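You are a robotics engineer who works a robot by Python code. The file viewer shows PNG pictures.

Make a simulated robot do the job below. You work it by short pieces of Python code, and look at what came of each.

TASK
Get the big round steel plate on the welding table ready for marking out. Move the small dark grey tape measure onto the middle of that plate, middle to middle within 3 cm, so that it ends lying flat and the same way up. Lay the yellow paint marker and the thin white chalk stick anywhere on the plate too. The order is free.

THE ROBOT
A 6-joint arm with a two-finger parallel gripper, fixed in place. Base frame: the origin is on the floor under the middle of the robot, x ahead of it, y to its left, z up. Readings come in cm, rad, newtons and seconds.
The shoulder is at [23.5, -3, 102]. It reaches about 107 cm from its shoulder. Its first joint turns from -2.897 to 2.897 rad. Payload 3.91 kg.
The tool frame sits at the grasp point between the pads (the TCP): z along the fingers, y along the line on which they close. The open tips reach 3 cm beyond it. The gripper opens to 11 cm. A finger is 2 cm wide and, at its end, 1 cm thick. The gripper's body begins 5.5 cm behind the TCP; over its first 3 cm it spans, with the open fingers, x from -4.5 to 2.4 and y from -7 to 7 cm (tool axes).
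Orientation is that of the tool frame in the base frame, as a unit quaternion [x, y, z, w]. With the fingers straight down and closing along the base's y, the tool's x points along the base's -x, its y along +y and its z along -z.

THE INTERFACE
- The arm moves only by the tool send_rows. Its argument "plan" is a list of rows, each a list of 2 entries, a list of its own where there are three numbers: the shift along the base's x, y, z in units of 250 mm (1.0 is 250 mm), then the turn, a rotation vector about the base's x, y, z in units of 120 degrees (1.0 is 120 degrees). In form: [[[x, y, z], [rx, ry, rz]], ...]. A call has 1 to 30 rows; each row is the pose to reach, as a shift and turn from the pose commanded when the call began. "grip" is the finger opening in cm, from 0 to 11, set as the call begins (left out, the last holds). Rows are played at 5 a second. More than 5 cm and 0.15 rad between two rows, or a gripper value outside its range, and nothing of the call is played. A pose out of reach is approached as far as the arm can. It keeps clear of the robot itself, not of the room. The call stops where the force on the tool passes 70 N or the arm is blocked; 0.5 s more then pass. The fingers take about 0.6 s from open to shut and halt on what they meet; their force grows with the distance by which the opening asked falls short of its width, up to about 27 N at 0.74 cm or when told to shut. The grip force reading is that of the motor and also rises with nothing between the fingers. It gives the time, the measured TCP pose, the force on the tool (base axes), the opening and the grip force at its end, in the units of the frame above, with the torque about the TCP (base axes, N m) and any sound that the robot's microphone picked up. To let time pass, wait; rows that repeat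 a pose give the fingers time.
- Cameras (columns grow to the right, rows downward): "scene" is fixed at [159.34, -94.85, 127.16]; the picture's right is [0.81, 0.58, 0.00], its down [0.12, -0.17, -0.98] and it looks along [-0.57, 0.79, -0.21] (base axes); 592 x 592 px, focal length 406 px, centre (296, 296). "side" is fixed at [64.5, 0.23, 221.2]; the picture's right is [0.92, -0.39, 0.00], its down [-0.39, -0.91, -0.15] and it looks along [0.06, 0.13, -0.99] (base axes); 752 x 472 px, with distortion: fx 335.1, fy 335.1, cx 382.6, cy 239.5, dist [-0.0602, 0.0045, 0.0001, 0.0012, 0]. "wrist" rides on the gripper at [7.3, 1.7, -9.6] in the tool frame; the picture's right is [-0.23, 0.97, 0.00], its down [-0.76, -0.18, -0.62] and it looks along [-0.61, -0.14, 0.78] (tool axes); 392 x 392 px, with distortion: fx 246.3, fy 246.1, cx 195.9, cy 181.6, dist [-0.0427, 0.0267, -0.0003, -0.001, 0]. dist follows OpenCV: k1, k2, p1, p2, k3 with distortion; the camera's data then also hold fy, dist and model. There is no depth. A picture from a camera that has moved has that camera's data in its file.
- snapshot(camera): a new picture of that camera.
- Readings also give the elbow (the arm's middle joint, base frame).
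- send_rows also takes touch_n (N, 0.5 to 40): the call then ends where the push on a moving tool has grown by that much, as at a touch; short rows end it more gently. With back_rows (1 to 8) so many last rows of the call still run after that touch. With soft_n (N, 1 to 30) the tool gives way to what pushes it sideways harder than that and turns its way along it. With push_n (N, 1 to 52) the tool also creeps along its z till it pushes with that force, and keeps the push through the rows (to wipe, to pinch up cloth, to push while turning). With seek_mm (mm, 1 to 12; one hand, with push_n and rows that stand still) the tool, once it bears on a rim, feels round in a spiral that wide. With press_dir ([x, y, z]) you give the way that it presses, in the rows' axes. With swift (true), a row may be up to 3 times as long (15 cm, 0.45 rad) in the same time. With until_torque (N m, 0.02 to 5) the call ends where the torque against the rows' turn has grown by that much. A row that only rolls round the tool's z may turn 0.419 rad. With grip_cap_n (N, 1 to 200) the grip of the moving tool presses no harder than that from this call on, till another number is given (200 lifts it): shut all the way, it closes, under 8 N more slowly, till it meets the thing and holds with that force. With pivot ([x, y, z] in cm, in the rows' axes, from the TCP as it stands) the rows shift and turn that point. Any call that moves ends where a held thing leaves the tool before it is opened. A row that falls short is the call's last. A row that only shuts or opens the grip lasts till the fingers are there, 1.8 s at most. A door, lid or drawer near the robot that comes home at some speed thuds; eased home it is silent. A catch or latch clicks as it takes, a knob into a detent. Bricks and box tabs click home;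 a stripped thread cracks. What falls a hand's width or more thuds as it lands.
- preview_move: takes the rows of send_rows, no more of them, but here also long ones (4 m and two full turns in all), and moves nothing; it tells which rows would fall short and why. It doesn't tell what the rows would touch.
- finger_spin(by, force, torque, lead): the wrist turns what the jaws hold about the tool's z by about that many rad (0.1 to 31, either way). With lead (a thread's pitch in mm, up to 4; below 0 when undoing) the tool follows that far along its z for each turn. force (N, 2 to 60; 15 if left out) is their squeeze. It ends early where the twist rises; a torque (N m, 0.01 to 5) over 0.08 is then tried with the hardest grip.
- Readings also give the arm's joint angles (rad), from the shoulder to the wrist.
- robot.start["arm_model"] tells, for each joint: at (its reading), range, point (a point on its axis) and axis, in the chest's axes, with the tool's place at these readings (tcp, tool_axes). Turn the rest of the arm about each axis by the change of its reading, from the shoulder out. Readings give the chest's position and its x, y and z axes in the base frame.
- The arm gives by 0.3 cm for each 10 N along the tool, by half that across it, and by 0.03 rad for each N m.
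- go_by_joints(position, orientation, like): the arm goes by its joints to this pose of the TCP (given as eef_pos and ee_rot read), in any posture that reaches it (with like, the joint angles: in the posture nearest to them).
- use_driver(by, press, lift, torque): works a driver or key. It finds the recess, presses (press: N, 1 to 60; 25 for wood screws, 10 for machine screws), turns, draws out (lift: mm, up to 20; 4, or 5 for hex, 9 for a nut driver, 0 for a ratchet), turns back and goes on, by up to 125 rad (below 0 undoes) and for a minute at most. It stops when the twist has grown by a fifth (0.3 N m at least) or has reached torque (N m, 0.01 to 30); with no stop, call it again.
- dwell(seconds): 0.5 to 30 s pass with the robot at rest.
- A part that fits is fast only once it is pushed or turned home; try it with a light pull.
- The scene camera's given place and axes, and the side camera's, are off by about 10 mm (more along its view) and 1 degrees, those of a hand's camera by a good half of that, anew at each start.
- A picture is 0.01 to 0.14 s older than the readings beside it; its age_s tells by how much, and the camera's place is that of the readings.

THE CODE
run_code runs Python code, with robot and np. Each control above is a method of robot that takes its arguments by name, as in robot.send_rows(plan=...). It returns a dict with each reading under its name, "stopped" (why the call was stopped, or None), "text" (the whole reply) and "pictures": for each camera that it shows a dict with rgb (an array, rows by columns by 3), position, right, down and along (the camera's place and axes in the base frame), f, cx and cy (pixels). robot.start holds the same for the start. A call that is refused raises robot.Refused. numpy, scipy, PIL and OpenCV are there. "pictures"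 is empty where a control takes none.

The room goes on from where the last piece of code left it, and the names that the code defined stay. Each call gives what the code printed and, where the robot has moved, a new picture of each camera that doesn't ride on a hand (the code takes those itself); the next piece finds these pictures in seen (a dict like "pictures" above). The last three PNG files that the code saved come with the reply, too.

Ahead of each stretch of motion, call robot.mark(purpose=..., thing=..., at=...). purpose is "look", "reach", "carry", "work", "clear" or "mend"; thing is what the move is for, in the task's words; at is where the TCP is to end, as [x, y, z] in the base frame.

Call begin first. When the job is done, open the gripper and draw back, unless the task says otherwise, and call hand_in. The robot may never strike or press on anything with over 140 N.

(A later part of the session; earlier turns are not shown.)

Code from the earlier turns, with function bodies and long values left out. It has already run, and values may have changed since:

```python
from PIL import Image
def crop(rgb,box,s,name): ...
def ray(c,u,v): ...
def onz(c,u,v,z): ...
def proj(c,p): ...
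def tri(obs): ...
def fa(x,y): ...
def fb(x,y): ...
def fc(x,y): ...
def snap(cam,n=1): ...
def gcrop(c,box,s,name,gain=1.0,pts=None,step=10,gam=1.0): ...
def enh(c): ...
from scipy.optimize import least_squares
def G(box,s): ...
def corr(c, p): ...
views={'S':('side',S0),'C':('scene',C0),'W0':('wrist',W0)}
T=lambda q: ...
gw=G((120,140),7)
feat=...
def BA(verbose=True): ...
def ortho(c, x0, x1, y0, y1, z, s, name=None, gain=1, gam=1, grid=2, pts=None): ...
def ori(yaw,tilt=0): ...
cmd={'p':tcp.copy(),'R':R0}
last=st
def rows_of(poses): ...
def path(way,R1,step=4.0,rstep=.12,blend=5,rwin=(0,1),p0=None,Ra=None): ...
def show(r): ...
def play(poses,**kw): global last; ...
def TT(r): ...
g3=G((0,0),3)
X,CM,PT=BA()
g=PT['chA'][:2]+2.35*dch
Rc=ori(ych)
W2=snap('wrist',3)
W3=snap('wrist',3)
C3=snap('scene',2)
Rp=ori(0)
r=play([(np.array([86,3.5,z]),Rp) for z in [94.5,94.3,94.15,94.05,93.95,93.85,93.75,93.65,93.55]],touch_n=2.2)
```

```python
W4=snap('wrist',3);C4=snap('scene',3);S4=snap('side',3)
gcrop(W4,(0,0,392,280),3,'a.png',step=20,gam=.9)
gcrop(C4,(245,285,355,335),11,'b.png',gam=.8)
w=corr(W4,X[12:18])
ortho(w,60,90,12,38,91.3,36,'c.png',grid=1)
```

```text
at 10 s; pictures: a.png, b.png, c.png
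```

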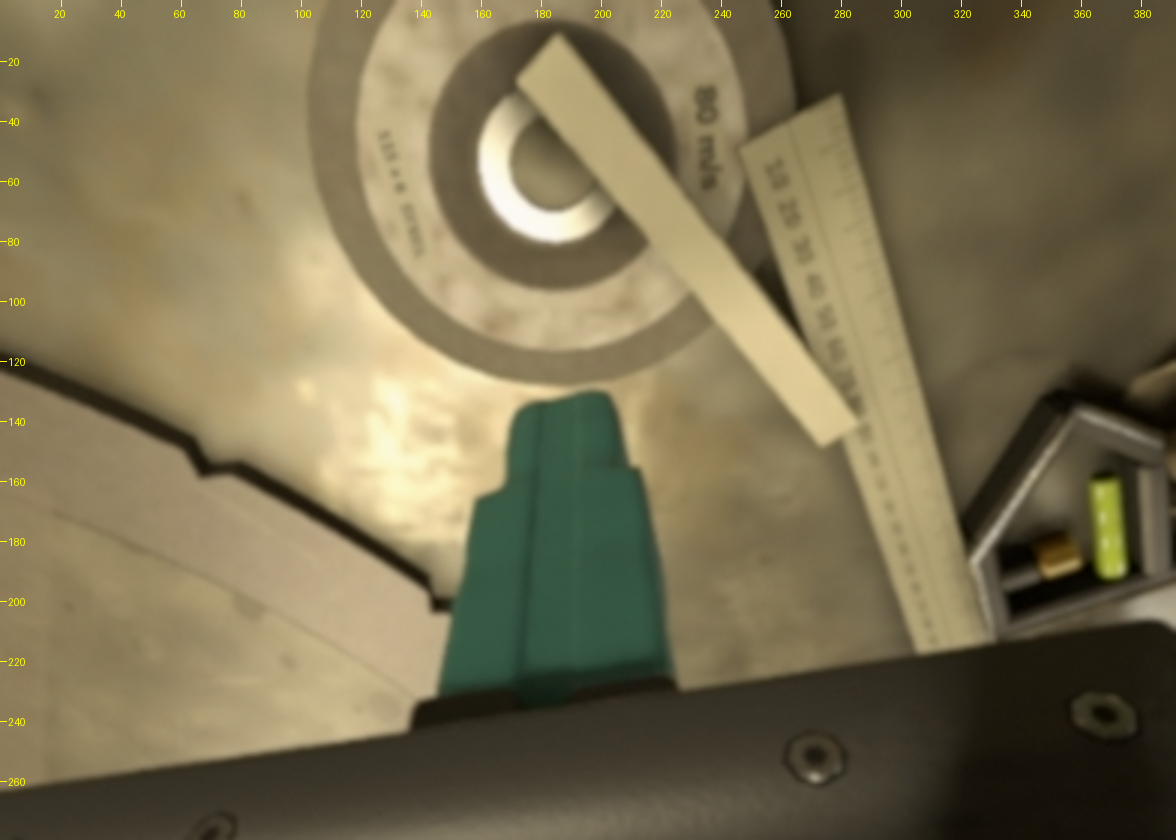

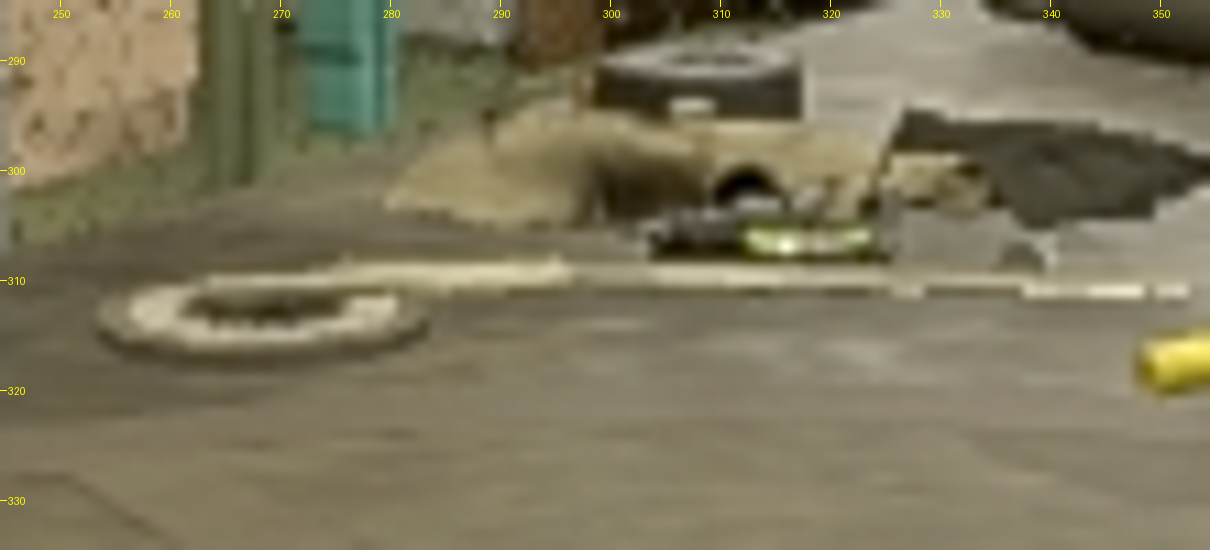

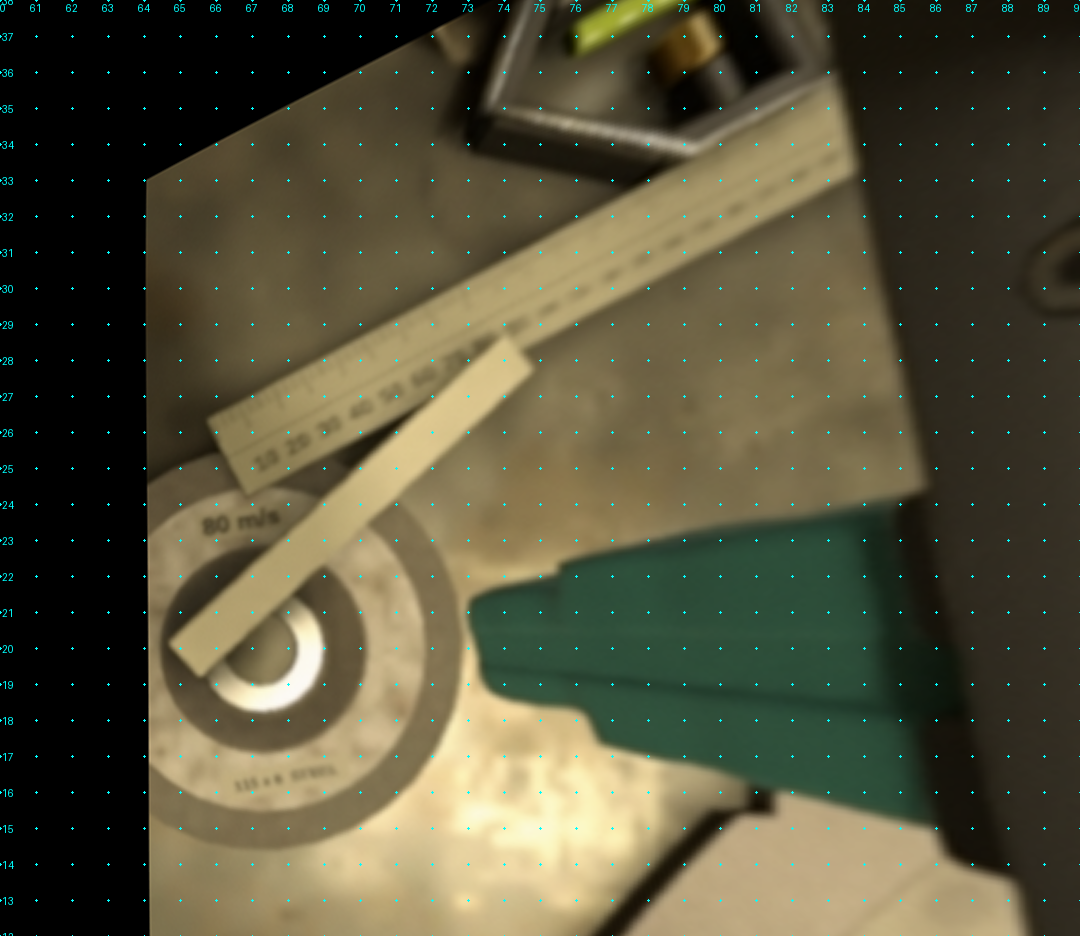

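```python
def side_by_side(L,box,s,name,gam=.7,gain=1):
    ims=[]
    for c in L:
        gcrop(c,box,s,'tmp.bmp',gam=gam,gain=gain); ims.append(np.array(Image.open('tmp.bmp')))
    Image.fromarray(np.hstack(ims)).save(name)
side_by_side([W2,W3],(150,100,225,200),9,'a.png')
cA=np.r_[PT['chA'][:2],90.25];cB=np.r_[PT['chB'][:2],90.25]
sh=np.array([64.24-63.7,27.99-28.39,100.03-93.01])
gcrop(C3,(262,280,308,300),24,'b.png',gam=.8,pts=proj(CM['C'],[cA+sh+[0,0,.25],cA+sh-[0,0,.25],cB+sh+[0,0,.25],cB+sh-[0,0,.25]]))
side_by_side([C3,C4],(250,300,300,320),14,'c.png',gam=.9)
```

```text
at 10 s; pictures: a.png, b.png, c.png
```

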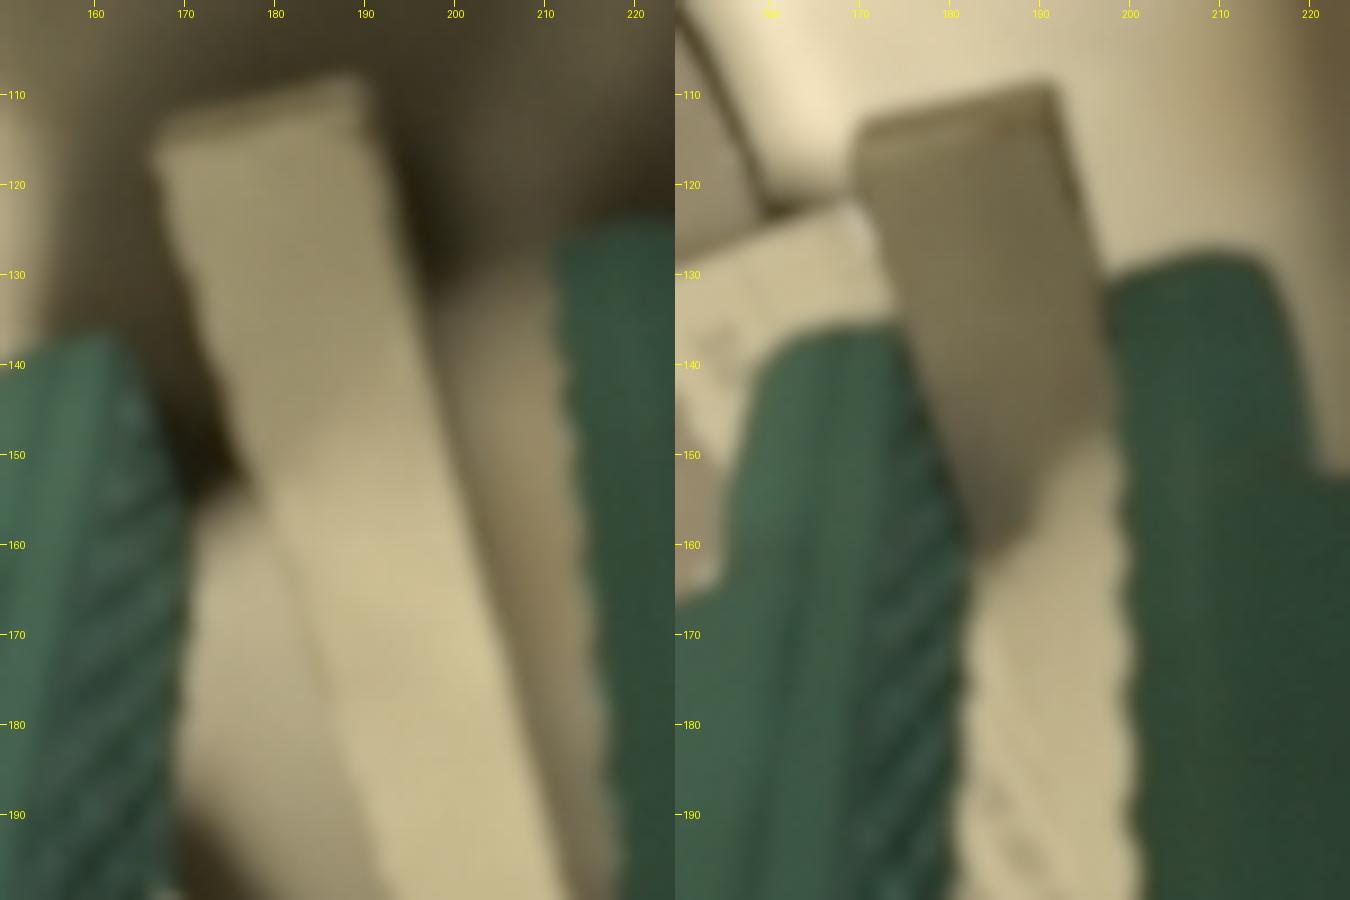

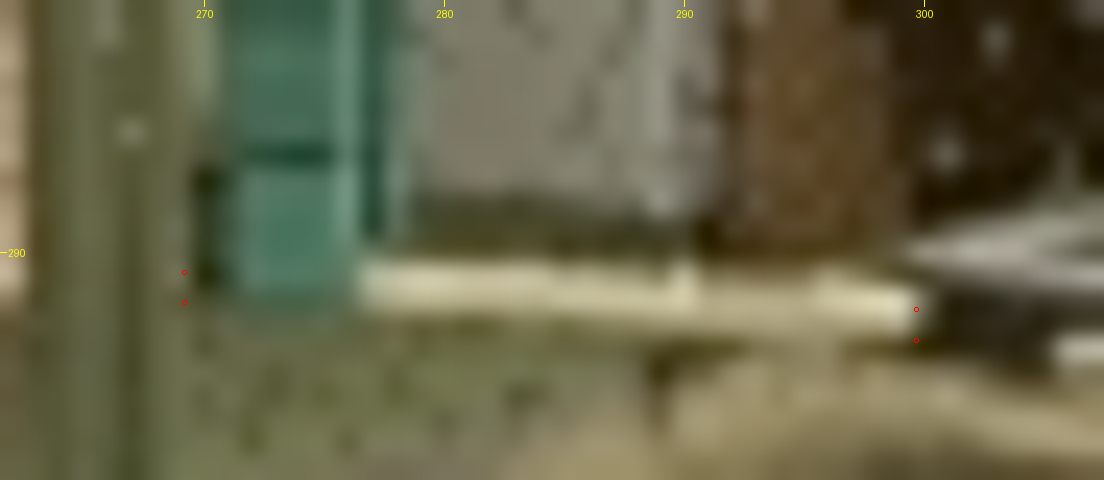

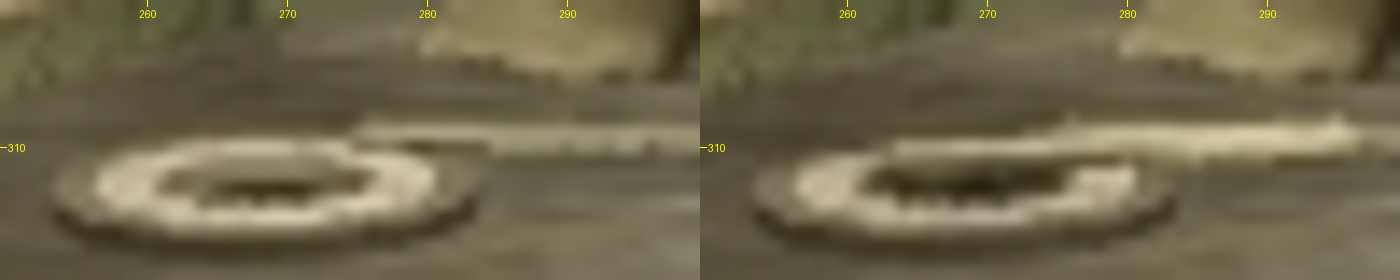

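```python
import inspect
views['W4']=('wrist',W4);views['W3']=('wrist',W3);views['W2']=('wrist',W2)
feat['disc'][0].extend([('W4',g3(551,163)),('W3',g3(284,390))])
feat['chA'][0].append(('W2',(178.6,114.6)))
feat['bl1']=([('W4',g3(740,146)),('W3',g3(428,401)),('W1',g3(408,452))],None)
feat['bl2']=([('W4',g3(839,94)),('W0',gw(530,302)),('W1',g3(488,414))],None)
feat['bl2'][0].pop()
_ls=least_squares
def least_squares(f,x0,**k): return _ls(lambda x:np.r_[f(x),(x[18]-90.0)/.03],x0,**k)
X,CM,PT=BA()
w=CM['W4']
for z in(91.1,91.3,91.6):
    print(z,[onz(w,*g3(*p),z).round(2) for p in[(516,80),(559,32),(822,448),(866,419)]])
```

```text
known ('C', array([ 0.3, -0.5])) ('C', array([-0. , -0.5])) ('C', array([-0.1, -1.2])) ('C', array([-0.3,  0.1])) ('C', array([-0.6, -0.7])) ('S', array([0.3, 0.5])) ('S', array([ 0.7, -0.3])) ('S', array([ 0.3, -0.8])) ('S', array([-0.4,  0.1])) ('W0', array([ 0.6, -1.2])) ('W0', array([1.8, 0.6])) ('W0', array([-0.4,  0.4])) ('W0', array([-0.,  1.])) ('W1', array([ 0.7, -1.5])) ('W1', array([-2.2,  0.2]))
disc [67.31 19.93 90.41] ('S', array([0. , 0.3])) ('C', array([-0.1,  0.9])) ('W0', array([0.3, 0.1])) ('W1', array([-0. ,  0.5])) ('W4', array([ 0.5, -0.5])) ('W3', array([-0.6,  0.2]))
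chA [61.55 27.6  90.59] ('S', array([-0.1, -0.5])) ('C', array([ 0. , -0.1])) ('W0', array([ 0. , -0.6])) ('W1', array([-0.7,  1. ])) ('W2', array([ 0.3, -0.6]))
chB [73.52 31.49 90.55] ('S', array([ 0.1, -0.1])) ('W0', array([0.3, 0.2])) ('W1', array([-0.1, -0.2]))
rulA [66.2  25.35 91.15] ('S', array([ 0. , -0.1])) ('W0', array([-0.1, -0. ]))
rulB [92.68 39.44 90.91] ('S', array([-0.2,  0.3])) ('C', array([ 0.3, -0.1]))
sq [73.23 34.56 91.52] ('S', array([-0.1, -0.3])) ('W0', array([-0.3, -0. ]))
mkA [96.69 28.27 90.89] ('S', array([ 0.1, -0.2])) ('C', array([-0.2,  0.2]))
mkB [101.77  41.08  90.84] ('S', array([ 0. , -0.1])) ('C', array([-0. ,  0.1]))
tape [61.5  56.7  93.08] ('S', array([0.1, 0.9])) ('C', array([0.1, 0.2])) ('W0', array([0.6, 0.2]))
nut [108.8   -6.86  91.78] ('S', array([-0.1,  0.1])) ('C', array([0.1, 0.1]))
l1a [75.39  0.33 90.88] ('S', array([ 0.2, -0.1])) ('C', array([-0.1, -0.4]))
l1b [110.04 -17.57  90.89] ('S', array([ 0., -0.])) ('C', array([-0., -0.]))
l2a [108.82  22.02  90.88] ('S', array([0.1, 0.1])) ('C', array([ 0. , -0.6]))
l2b [111.87 -10.9   90.91] ('S', array([-0.3,  0.1])) ('C', array([0.2, 0.4]))
ball [146.03   3.9   93.85] ('S', array([ 0., -0.])) ('C', array([-0.,  0.]))
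ttip [117.05  -5.53  92.04] ('S', array([ 0.1, -0.1])) ('C', array([-0.1,  0. ]))
bl1 [66.81 24.28 91.14] ('W4', array([-0.3, -0.1])) ('W3', array([ 0.4, -0.9])) ('W1', array([-0.1,  1. ]))
bl2 [65.76 26.44 90.97] ('W4', array([0., 0.])) ('W0', array([-0.1, -0. ]))
in 0.09 -0.21 -0.17 0.17 0.06 -0.57 -0.4 0.23 0.15 -0.22 0.01 0.15 0.06 0.02 -0.32 0.08 0.02 0.16 0.11 0.04 0.09 0.05 -0.01 -0.03 -0.02 0.04 0.06 0.12
out -0.15 -0.13 -0.06 0.08 0.03 -0.04 -0.02 0.12 -0.03 0.07 -0.07 0.23 -0.24 -0.05 0.05 0.21 0.01
scene [ 0.22  0.69 -1.44] [1.02 0.83 0.54]
side [-0.47 -0.28  1.4 ] [-0.23 -0.16 -0.27]
wrist [ 0.12  0.11 -0.2 ] [-0.25  0.66 -0.11]
zt,th,cx,cy,ri,ro [ 90.     0.89 109.32 -15.5   37.4   41.92] [0.03 0.12 0.23 0.23 0.13 0.15]
91.1 [array([65.53, 19.18, 91.1 ]), array([64.65, 20.15, 91.1 ]), array([74.94, 27.83, 91.1 ]), array([73.96, 28.94, 91.1 ])]
91.3 [array([65.51, 19.2 , 91.3 ]), array([64.63, 20.15, 91.3 ]), array([74.82, 27.75, 91.3 ]), array([73.85, 28.85, 91.3 ])]
91.6 [array([65.48, 19.22, 91.6 ]), array([64.62, 20.16, 91.6 ]), array([74.64, 27.64, 91.6 ]), array([73.68, 28.72, 91.6 ])]
at 10 s; pictures: none, as the robot has not moved
```

```python
A=np.array([65.08,19.67]);B=np.array([74.2,28.2]);d=(B-A)/np.linalg.norm(B-A);n=np.array([-d[1],d[0]]);ych=np.degrees(np.arctan2(d[1],d[0]))
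g=(A+B)/2-1.9*d-.08*n
robot.mark(purpose='mend',thing='thin white chalk stick',at=[g[0],g[1],93.65])
Rc=ori(ych)
r=play(path([[g[0],g[1],98.5],[g[0],g[1],95.6]],Rc,blend=3,rwin=(0,.9)),grip=1.9)
W5=snap('wrist',3);w=corr(W5,X[12:18]);T5=TT(last);h=last['finger_gap']/2
def fing(Tf,h): return [Tf([[1,s*h,3],[-1,s*h,3],[-1,s*(h+1),3],[1,s*(h+1),3]]) for s in(-1,1)]
gcrop(W5,(80,50,300,240),5,'a.png',step=20,gam=.8)
ortho(w,61,77,16,31,91.2,64,'b.png',grid=1,pts=fing(T5,h),gam=.8)
ortho(CM['W4'],61,77,16,31,91.2,64,'c.png',grid=1,pts=fing(T5,h),gam=.8)
```

```text
{'stopped': None, 'time_s': 12.7, 'eef_pos': [68.27, 22.6, 95.53], 'ee_rot': [-0.366, 0.931, 0.0, 0.0], 'force': [0.6, 0.0, 0.5], 'finger_gap': 1.86, 'grip_force': 0.2, 'joint angles': [-0.518, 0.304, 0.0, 2.002, -0.002, 0.836, -0.232]}
cmd [68.31 22.58 95.6 ] []
at 13 s; pictures: scene, side, a.png, b.png, c.png
```

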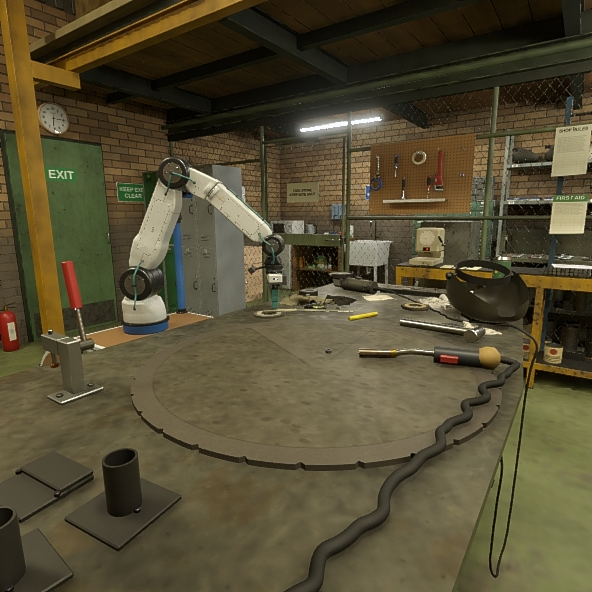

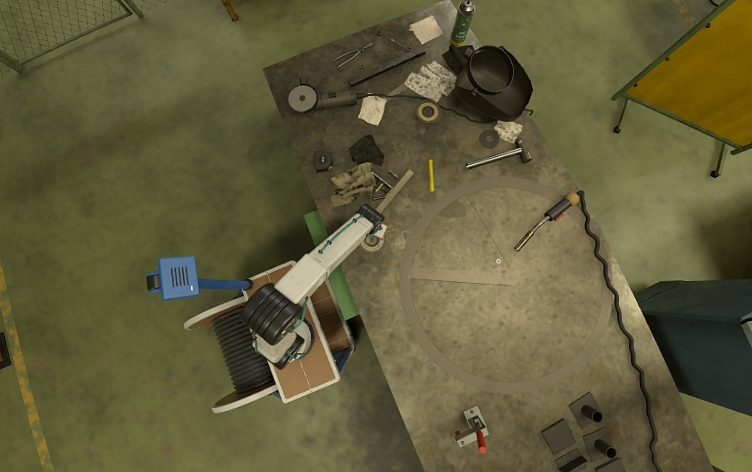

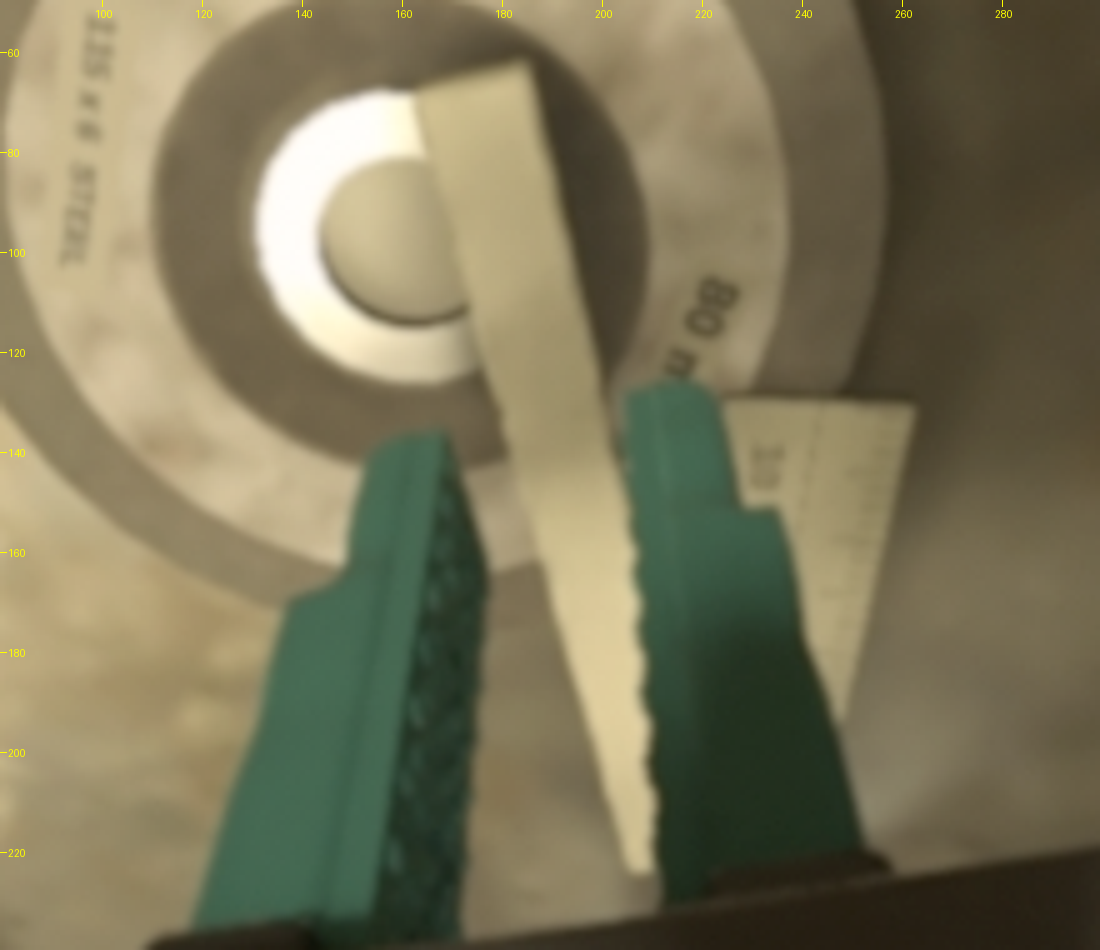

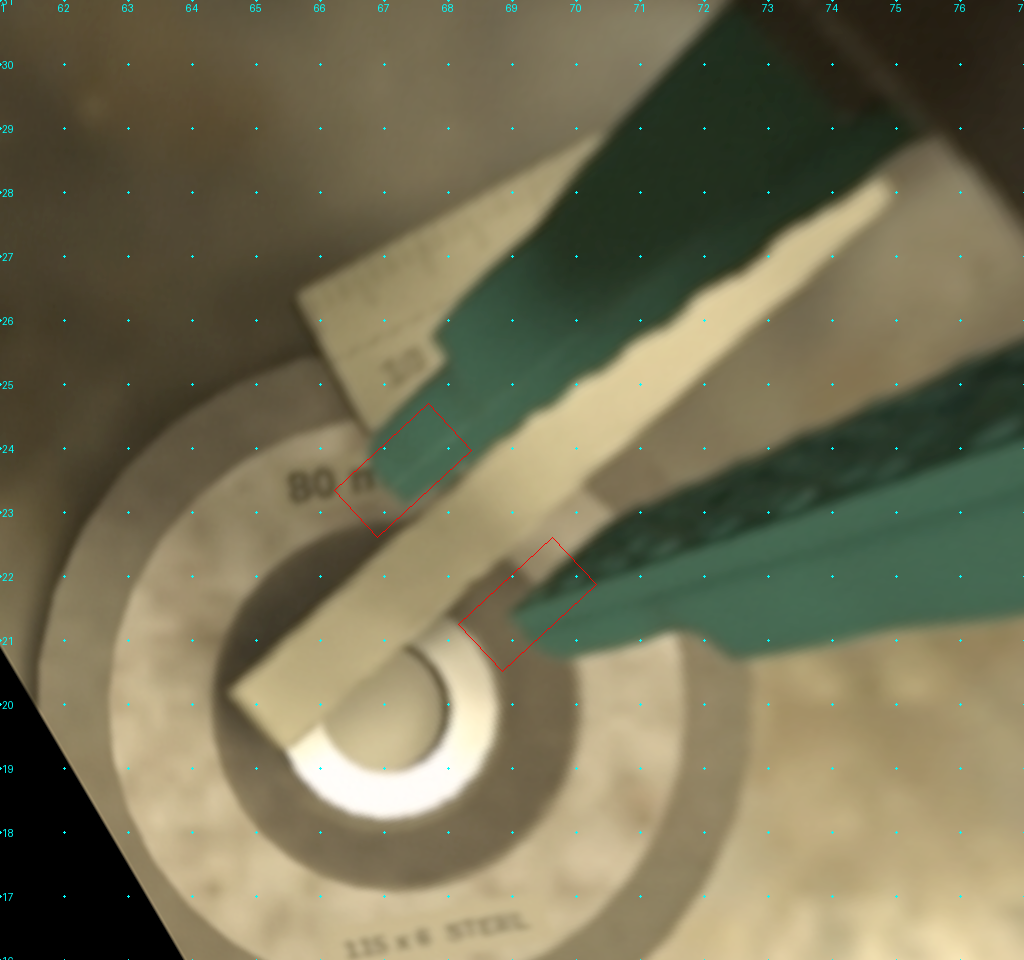

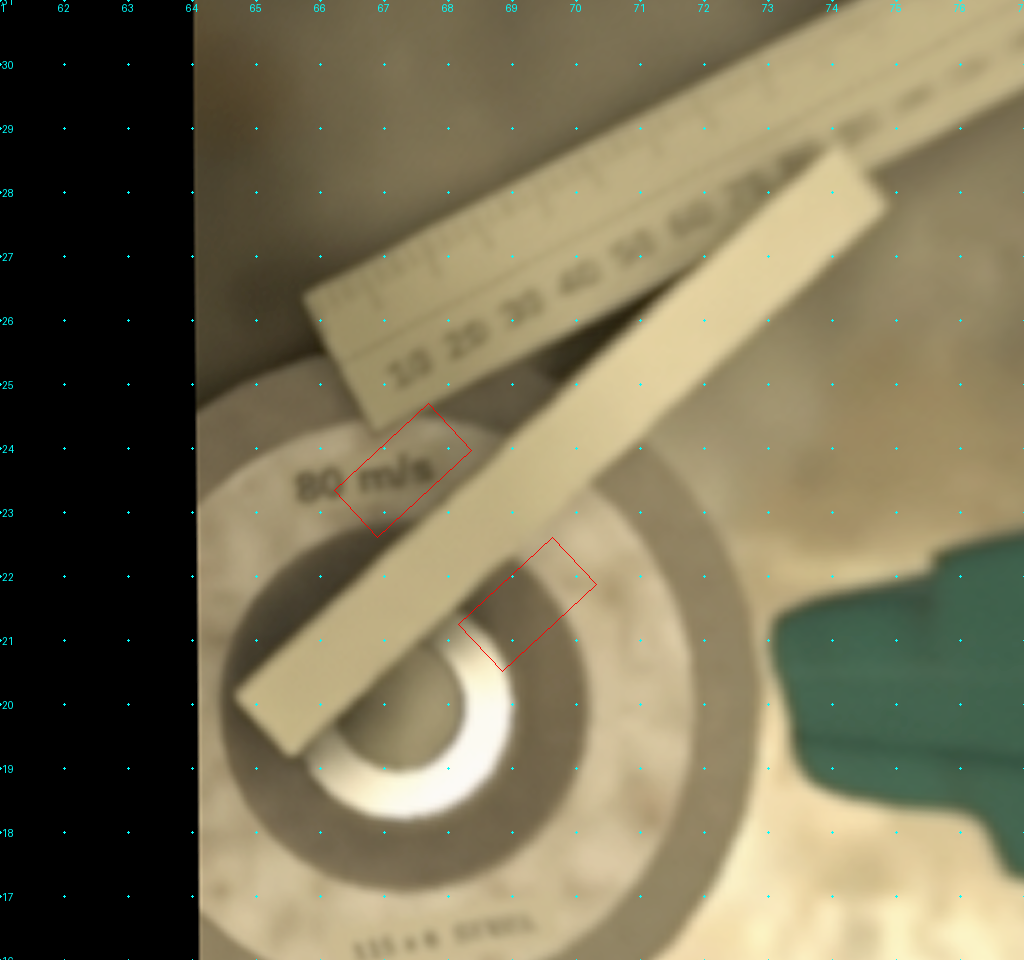

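```python
g=np.array([68.27,22.6])-.25*d-.07*n
robot.mark(purpose='mend',thing='thin white chalk stick',at=[g[0],g[1],93.6])
r=play([(np.r_[g,z],Rc) for z in [95.1,94.7,94.35,94.05,93.85,93.72,93.62,93.54,93.48]],touch_n=2.2)
W6=snap('wrist',3);C6=snap('scene',3)
gcrop(W6,(80,50,300,240),5,'a.png',step=20,gam=.8)
gcrop(C6,(245,290,315,325),14,'b.png',gam=.8)
```

```text
time_s: 14.6
eef_pos: [67.98, 22.39, 93.84]
ee_rot: [-0.366, 0.931, 0.0, 0.0]
force: [0.8, 0.6, 0.4]
moment: [0.02, 0.01, -0.02]
finger_gap: 1.86
grip_force: 0.0
joint angles: [-0.518, 0.325, 0.0, 2.019, 0.0, 0.796, -0.232]
elbow: [38.78, 5.96, 141.62]
joints allow a turn about the tool's z of: [3.142, -2.793]
chest position: [23.52, 0.03, 102.05]
chest axes: [[1.0, 0.0, -0.0001], [0.0, 1.0, 0.0], [0.0001, 0.0, 1.0]]
stopped in row 7: the force on the tool changed by as much as was asked; the commanded pose now lies on the row's line, as far along as the tool got
{'stopped': "stopped in row 7: the force on the tool changed by as much as was asked; the commanded pose now lies on the row's line, as far along as the tool got", 'time_s': 14.6, 'eef_pos': [67.98, 22.39, 93.84], 'ee_rot': [-0.366, 0.931, 0.0, 0.0], 'force': [0.8, 0.6, 0.4], 'finger_gap': 1.86, 'grip_force': 0.0, 'joint angles': [-0.518, 0.325, 0.0, 2.019, 0.0, 0.796, -0.232]}
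cmd [67.98 22.39 93.84] []
at 15 s; pictures: scene, side, a.png, b.png
```

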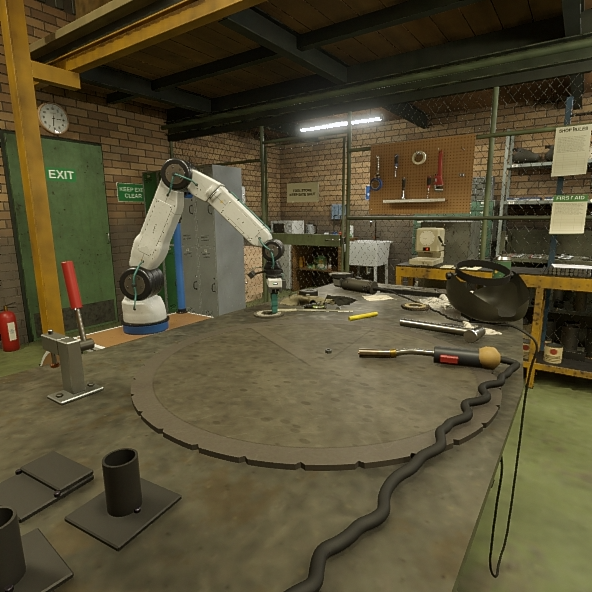

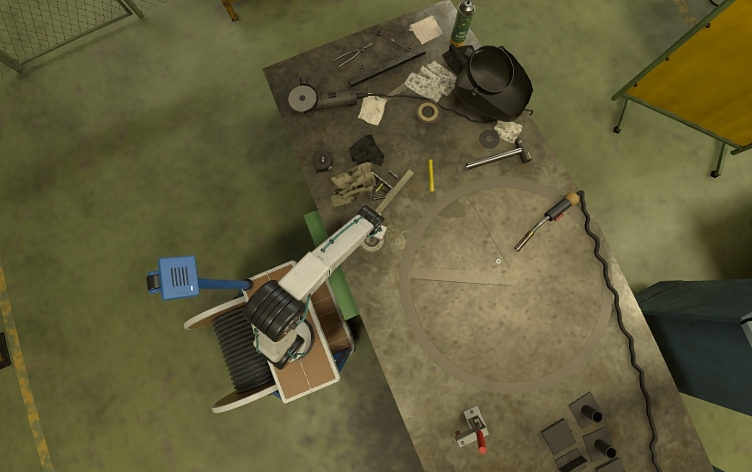

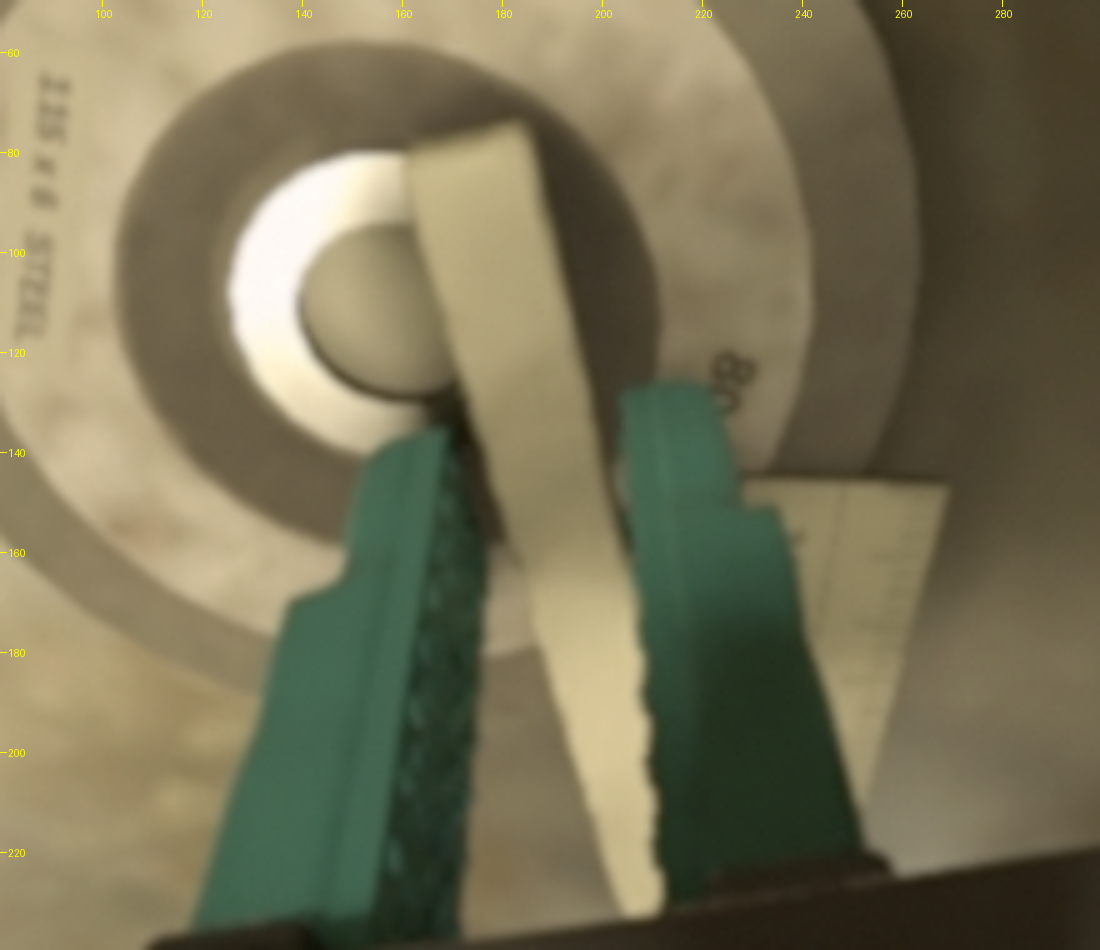

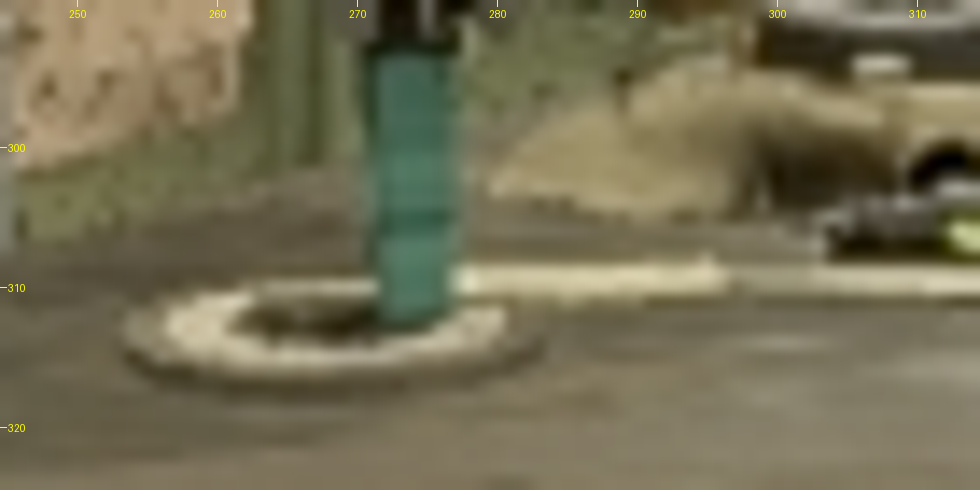

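```python
r=play([(cmd['p']+[0,0,.01],cmd['R'])],grip=0.7,grip_cap_n=200)
W7=snap('wrist',2)
if 1.0<r['finger_gap']<1.45 and r['grip_force']>8:
    robot.mark(purpose='carry',thing='thin white chalk stick',at=[86.5,3.5,93.9])
    p=cmd['p'].copy();Rp=ori(20)
    r=play(path([p+[0,0,2.0],[86.5,3.5,95.8],[86.5,3.5,94.7]],Rp,blend=1.6,step=1.8,rwin=(.1,.9)))
W8=snap('wrist',2);C8=snap('scene',2)
side_by_side([W7,W8],(110,40,270,250),4,'a.png',gam=.9)
gcrop(C8,(245,295,345,355),11,'b.png',gam=.8)
```

```text
{'stopped': None, 'time_s': 15.5, 'eef_pos': [67.99, 22.39, 93.84], 'ee_rot': [-0.366, 0.931, 0.0, 0.0], 'force': [-0.6, -0.2, 0.7], 'finger_gap': 1.23, 'grip_force': 14.9, 'joint angles': [-0.518, 0.325, 0.0, 2.019, 0.0, 0.796, -0.232]}
cmd [67.98 22.39 93.85] []
{'stopped': None, 'time_s': 19.6, 'eef_pos': [86.57, 3.45, 94.7], 'ee_rot': [-0.176, 0.984, 0.001, 0.001], 'force': [0.6, 0.7, -0.5], 'finger_gap': 1.23, 'grip_force': 15.1, 'joint angles': [-0.101, 0.545, 0.0, 1.641, 0.002, 0.956, -0.253]}
cmd [86.5  3.5 94.7] []
at 20 s; pictures: scene, side, a.png, b.png
```

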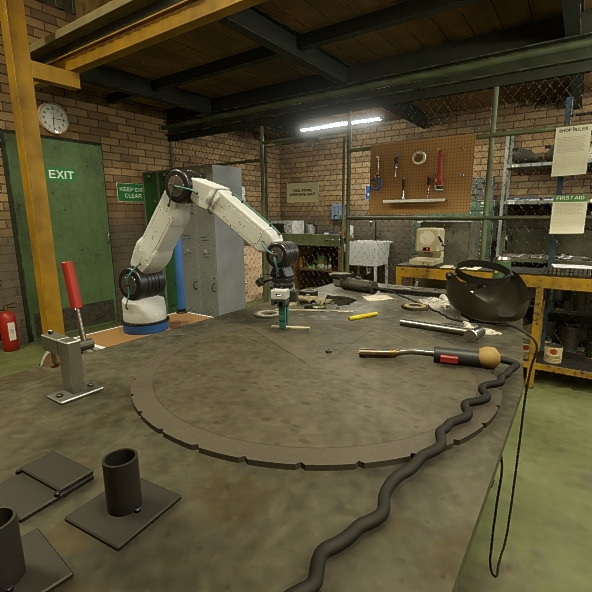

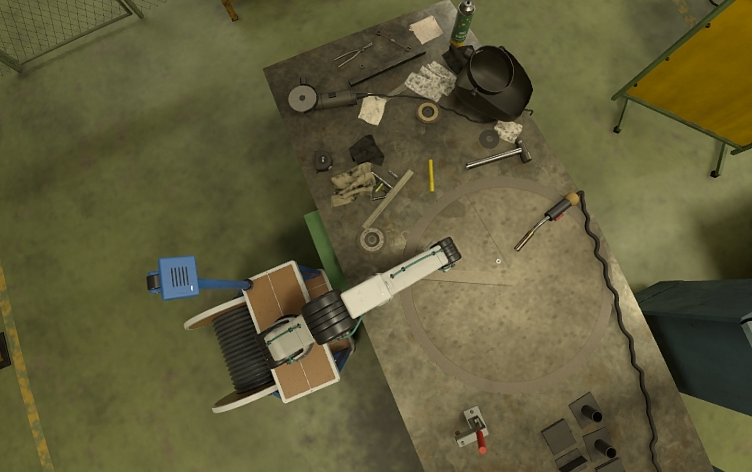

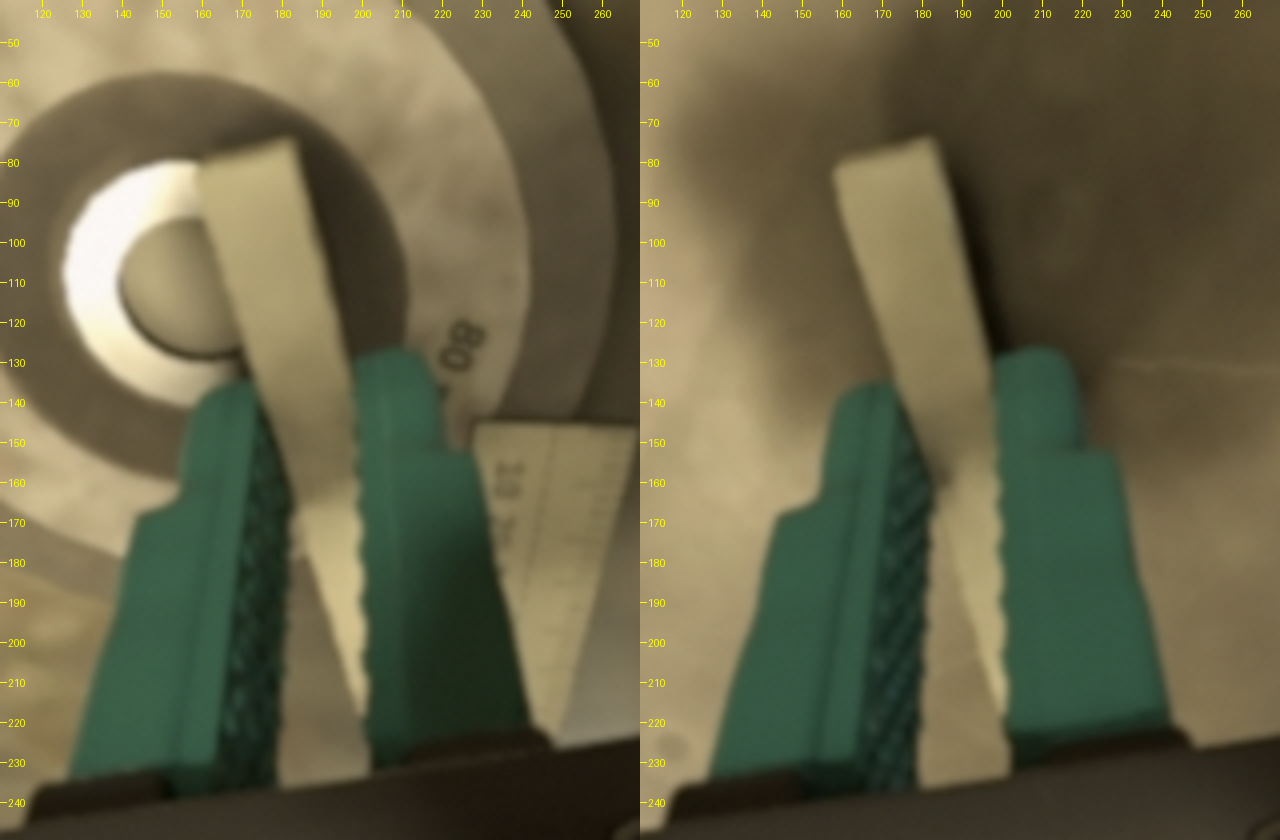

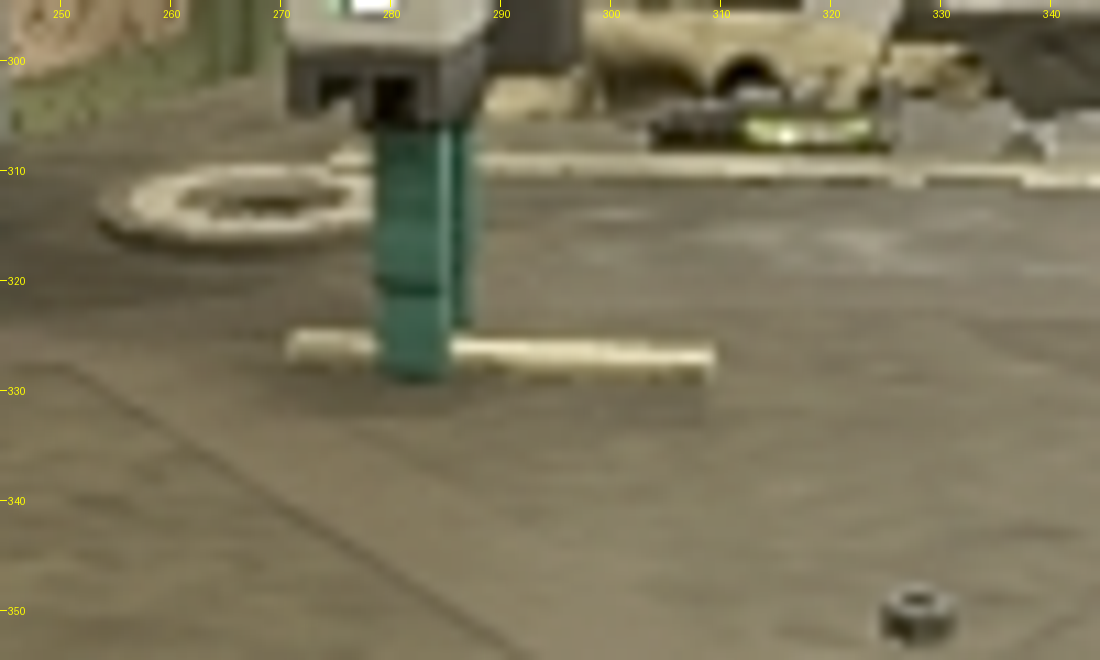

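```python
r=play([(np.array([86.5,3.5,z]),Rp) for z in [94.45,94.25,94.1,94.0,93.9,93.8,93.7,93.6]],touch_n=2.2)
assert r['stopped'] and 'force' in r['stopped'] and r['eef_pos'][2]<94.35
zpl=r['eef_pos'][2]-3.0
robot.mark(purpose='clear',thing='thin white chalk stick',at=[86.5,3.5,98])
r=play([(cmd['p']+[0,0,.03],cmd['R'])],grip=4.0)
mk=(PT['mkA']+PT['mkB'])/2;dm=(PT['mkB']-PT['mkA'])[:2];dm/=np.linalg.norm(dm);ym=np.degrees(np.arctan2(dm[1],dm[0]))
Rm=ori(ym,10);zt_=Rm.apply([0,0,1])
gm=np.r_[mk[:2]-.4*dm,93.28];pre=gm-4.5*zt_
ps=path([cmd['p']+[0,0,7],pre+[0,-1,3],pre],Rm,blend=5,rwin=(.12,.92))
pv=robot.preview_move(plan=rows_of(ps+[(gm,Rm)]))['text'];print(pv)
assert 'every row' in pv
robot.mark(purpose='reach',thing='yellow paint marker',at=gm.tolist())
r=play(ps)
W9=snap('wrist',3);w=corr(W9,X[12:18])
gcrop(W9,(0,0,392,280),3,'a.png',step=20,gam=.9)
ortho(w,90,108,25,44,90.85,50,'b.png',grid=1,pts=fing(lambda q:gm+Rm.apply(q),2))
```

```text
time_s: 21.4
eef_pos: [86.69, 3.42, 94.01]
ee_rot: [-0.176, 0.984, 0.001, 0.001]
force: [-0.7, 0.2, 0.3]
moment: [-0.02, 0.01, -0.02]
finger_gap: 1.23
grip_force: 15.1
joint angles: [-0.101, 0.555, 0.0, 1.644, 0.002, 0.944, -0.253]
elbow: [49.44, -0.57, 136.26]
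joints allow a turn about the tool's z of: [3.142, -2.618]
chest position: [23.52, 0.02, 102.05]
chest axes: [[1.0, 0.0, -0.0001], [0.0, 1.0, 0.0], [0.0001, 0.0, 1.0]]
stopped in row 6: the force on the tool changed by as much as was asked; the commanded pose now lies on the row's line, as far along as the tool got
{'stopped': "stopped in row 6: the force on the tool changed by as much as was asked; the commanded pose now lies on the row's line, as far along as the tool got", 'time_s': 21.4, 'eef_pos': [86.69, 3.42, 94.01], 'ee_rot': [-0.176, 0.984, 0.001, 0.001], 'force': [-0.7, 0.2, 0.3], 'finger_gap': 1.23, 'grip_force': 15.1, 'joint angles': [-0.101, 0.555, 0.0, 1.644, 0.002, 0.944, -0.253]}
cmd [86.69  3.42 94.01] []
{'stopped': None, 'time_s': 22.5, 'eef_pos': [86.7, 3.43, 94.01], 'ee_rot': [-0.176, 0.984, 0.001, 0.001], 'force': [-0.9, 0.2, 0.2], 'finger_gap': 4.03, 'grip_force': 0.1, 'joint angles': [-0.101, 0.555, 0.0, 1.642, 0.002, 0.944, -0.253]}
cmd [86.69  3.42 94.04] []
every row is in reach
{'stopped': None, 'time_s': 25.8, 'eef_pos': [98.74, 33.47, 97.55], 'ee_rot': [-0.556, 0.826, 0.048, 0.071], 'force': [0.5, 0.1, 0.8], 'finger_gap': 4.0, 'grip_force': 0.1, 'joint angles': [-0.422, 0.984, 0.0, 0.787, 0.127, 1.25, -0.794]}
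cmd [98.8  33.58 97.71] []
at 26 s; pictures: scene, side, a.png, b.png
```

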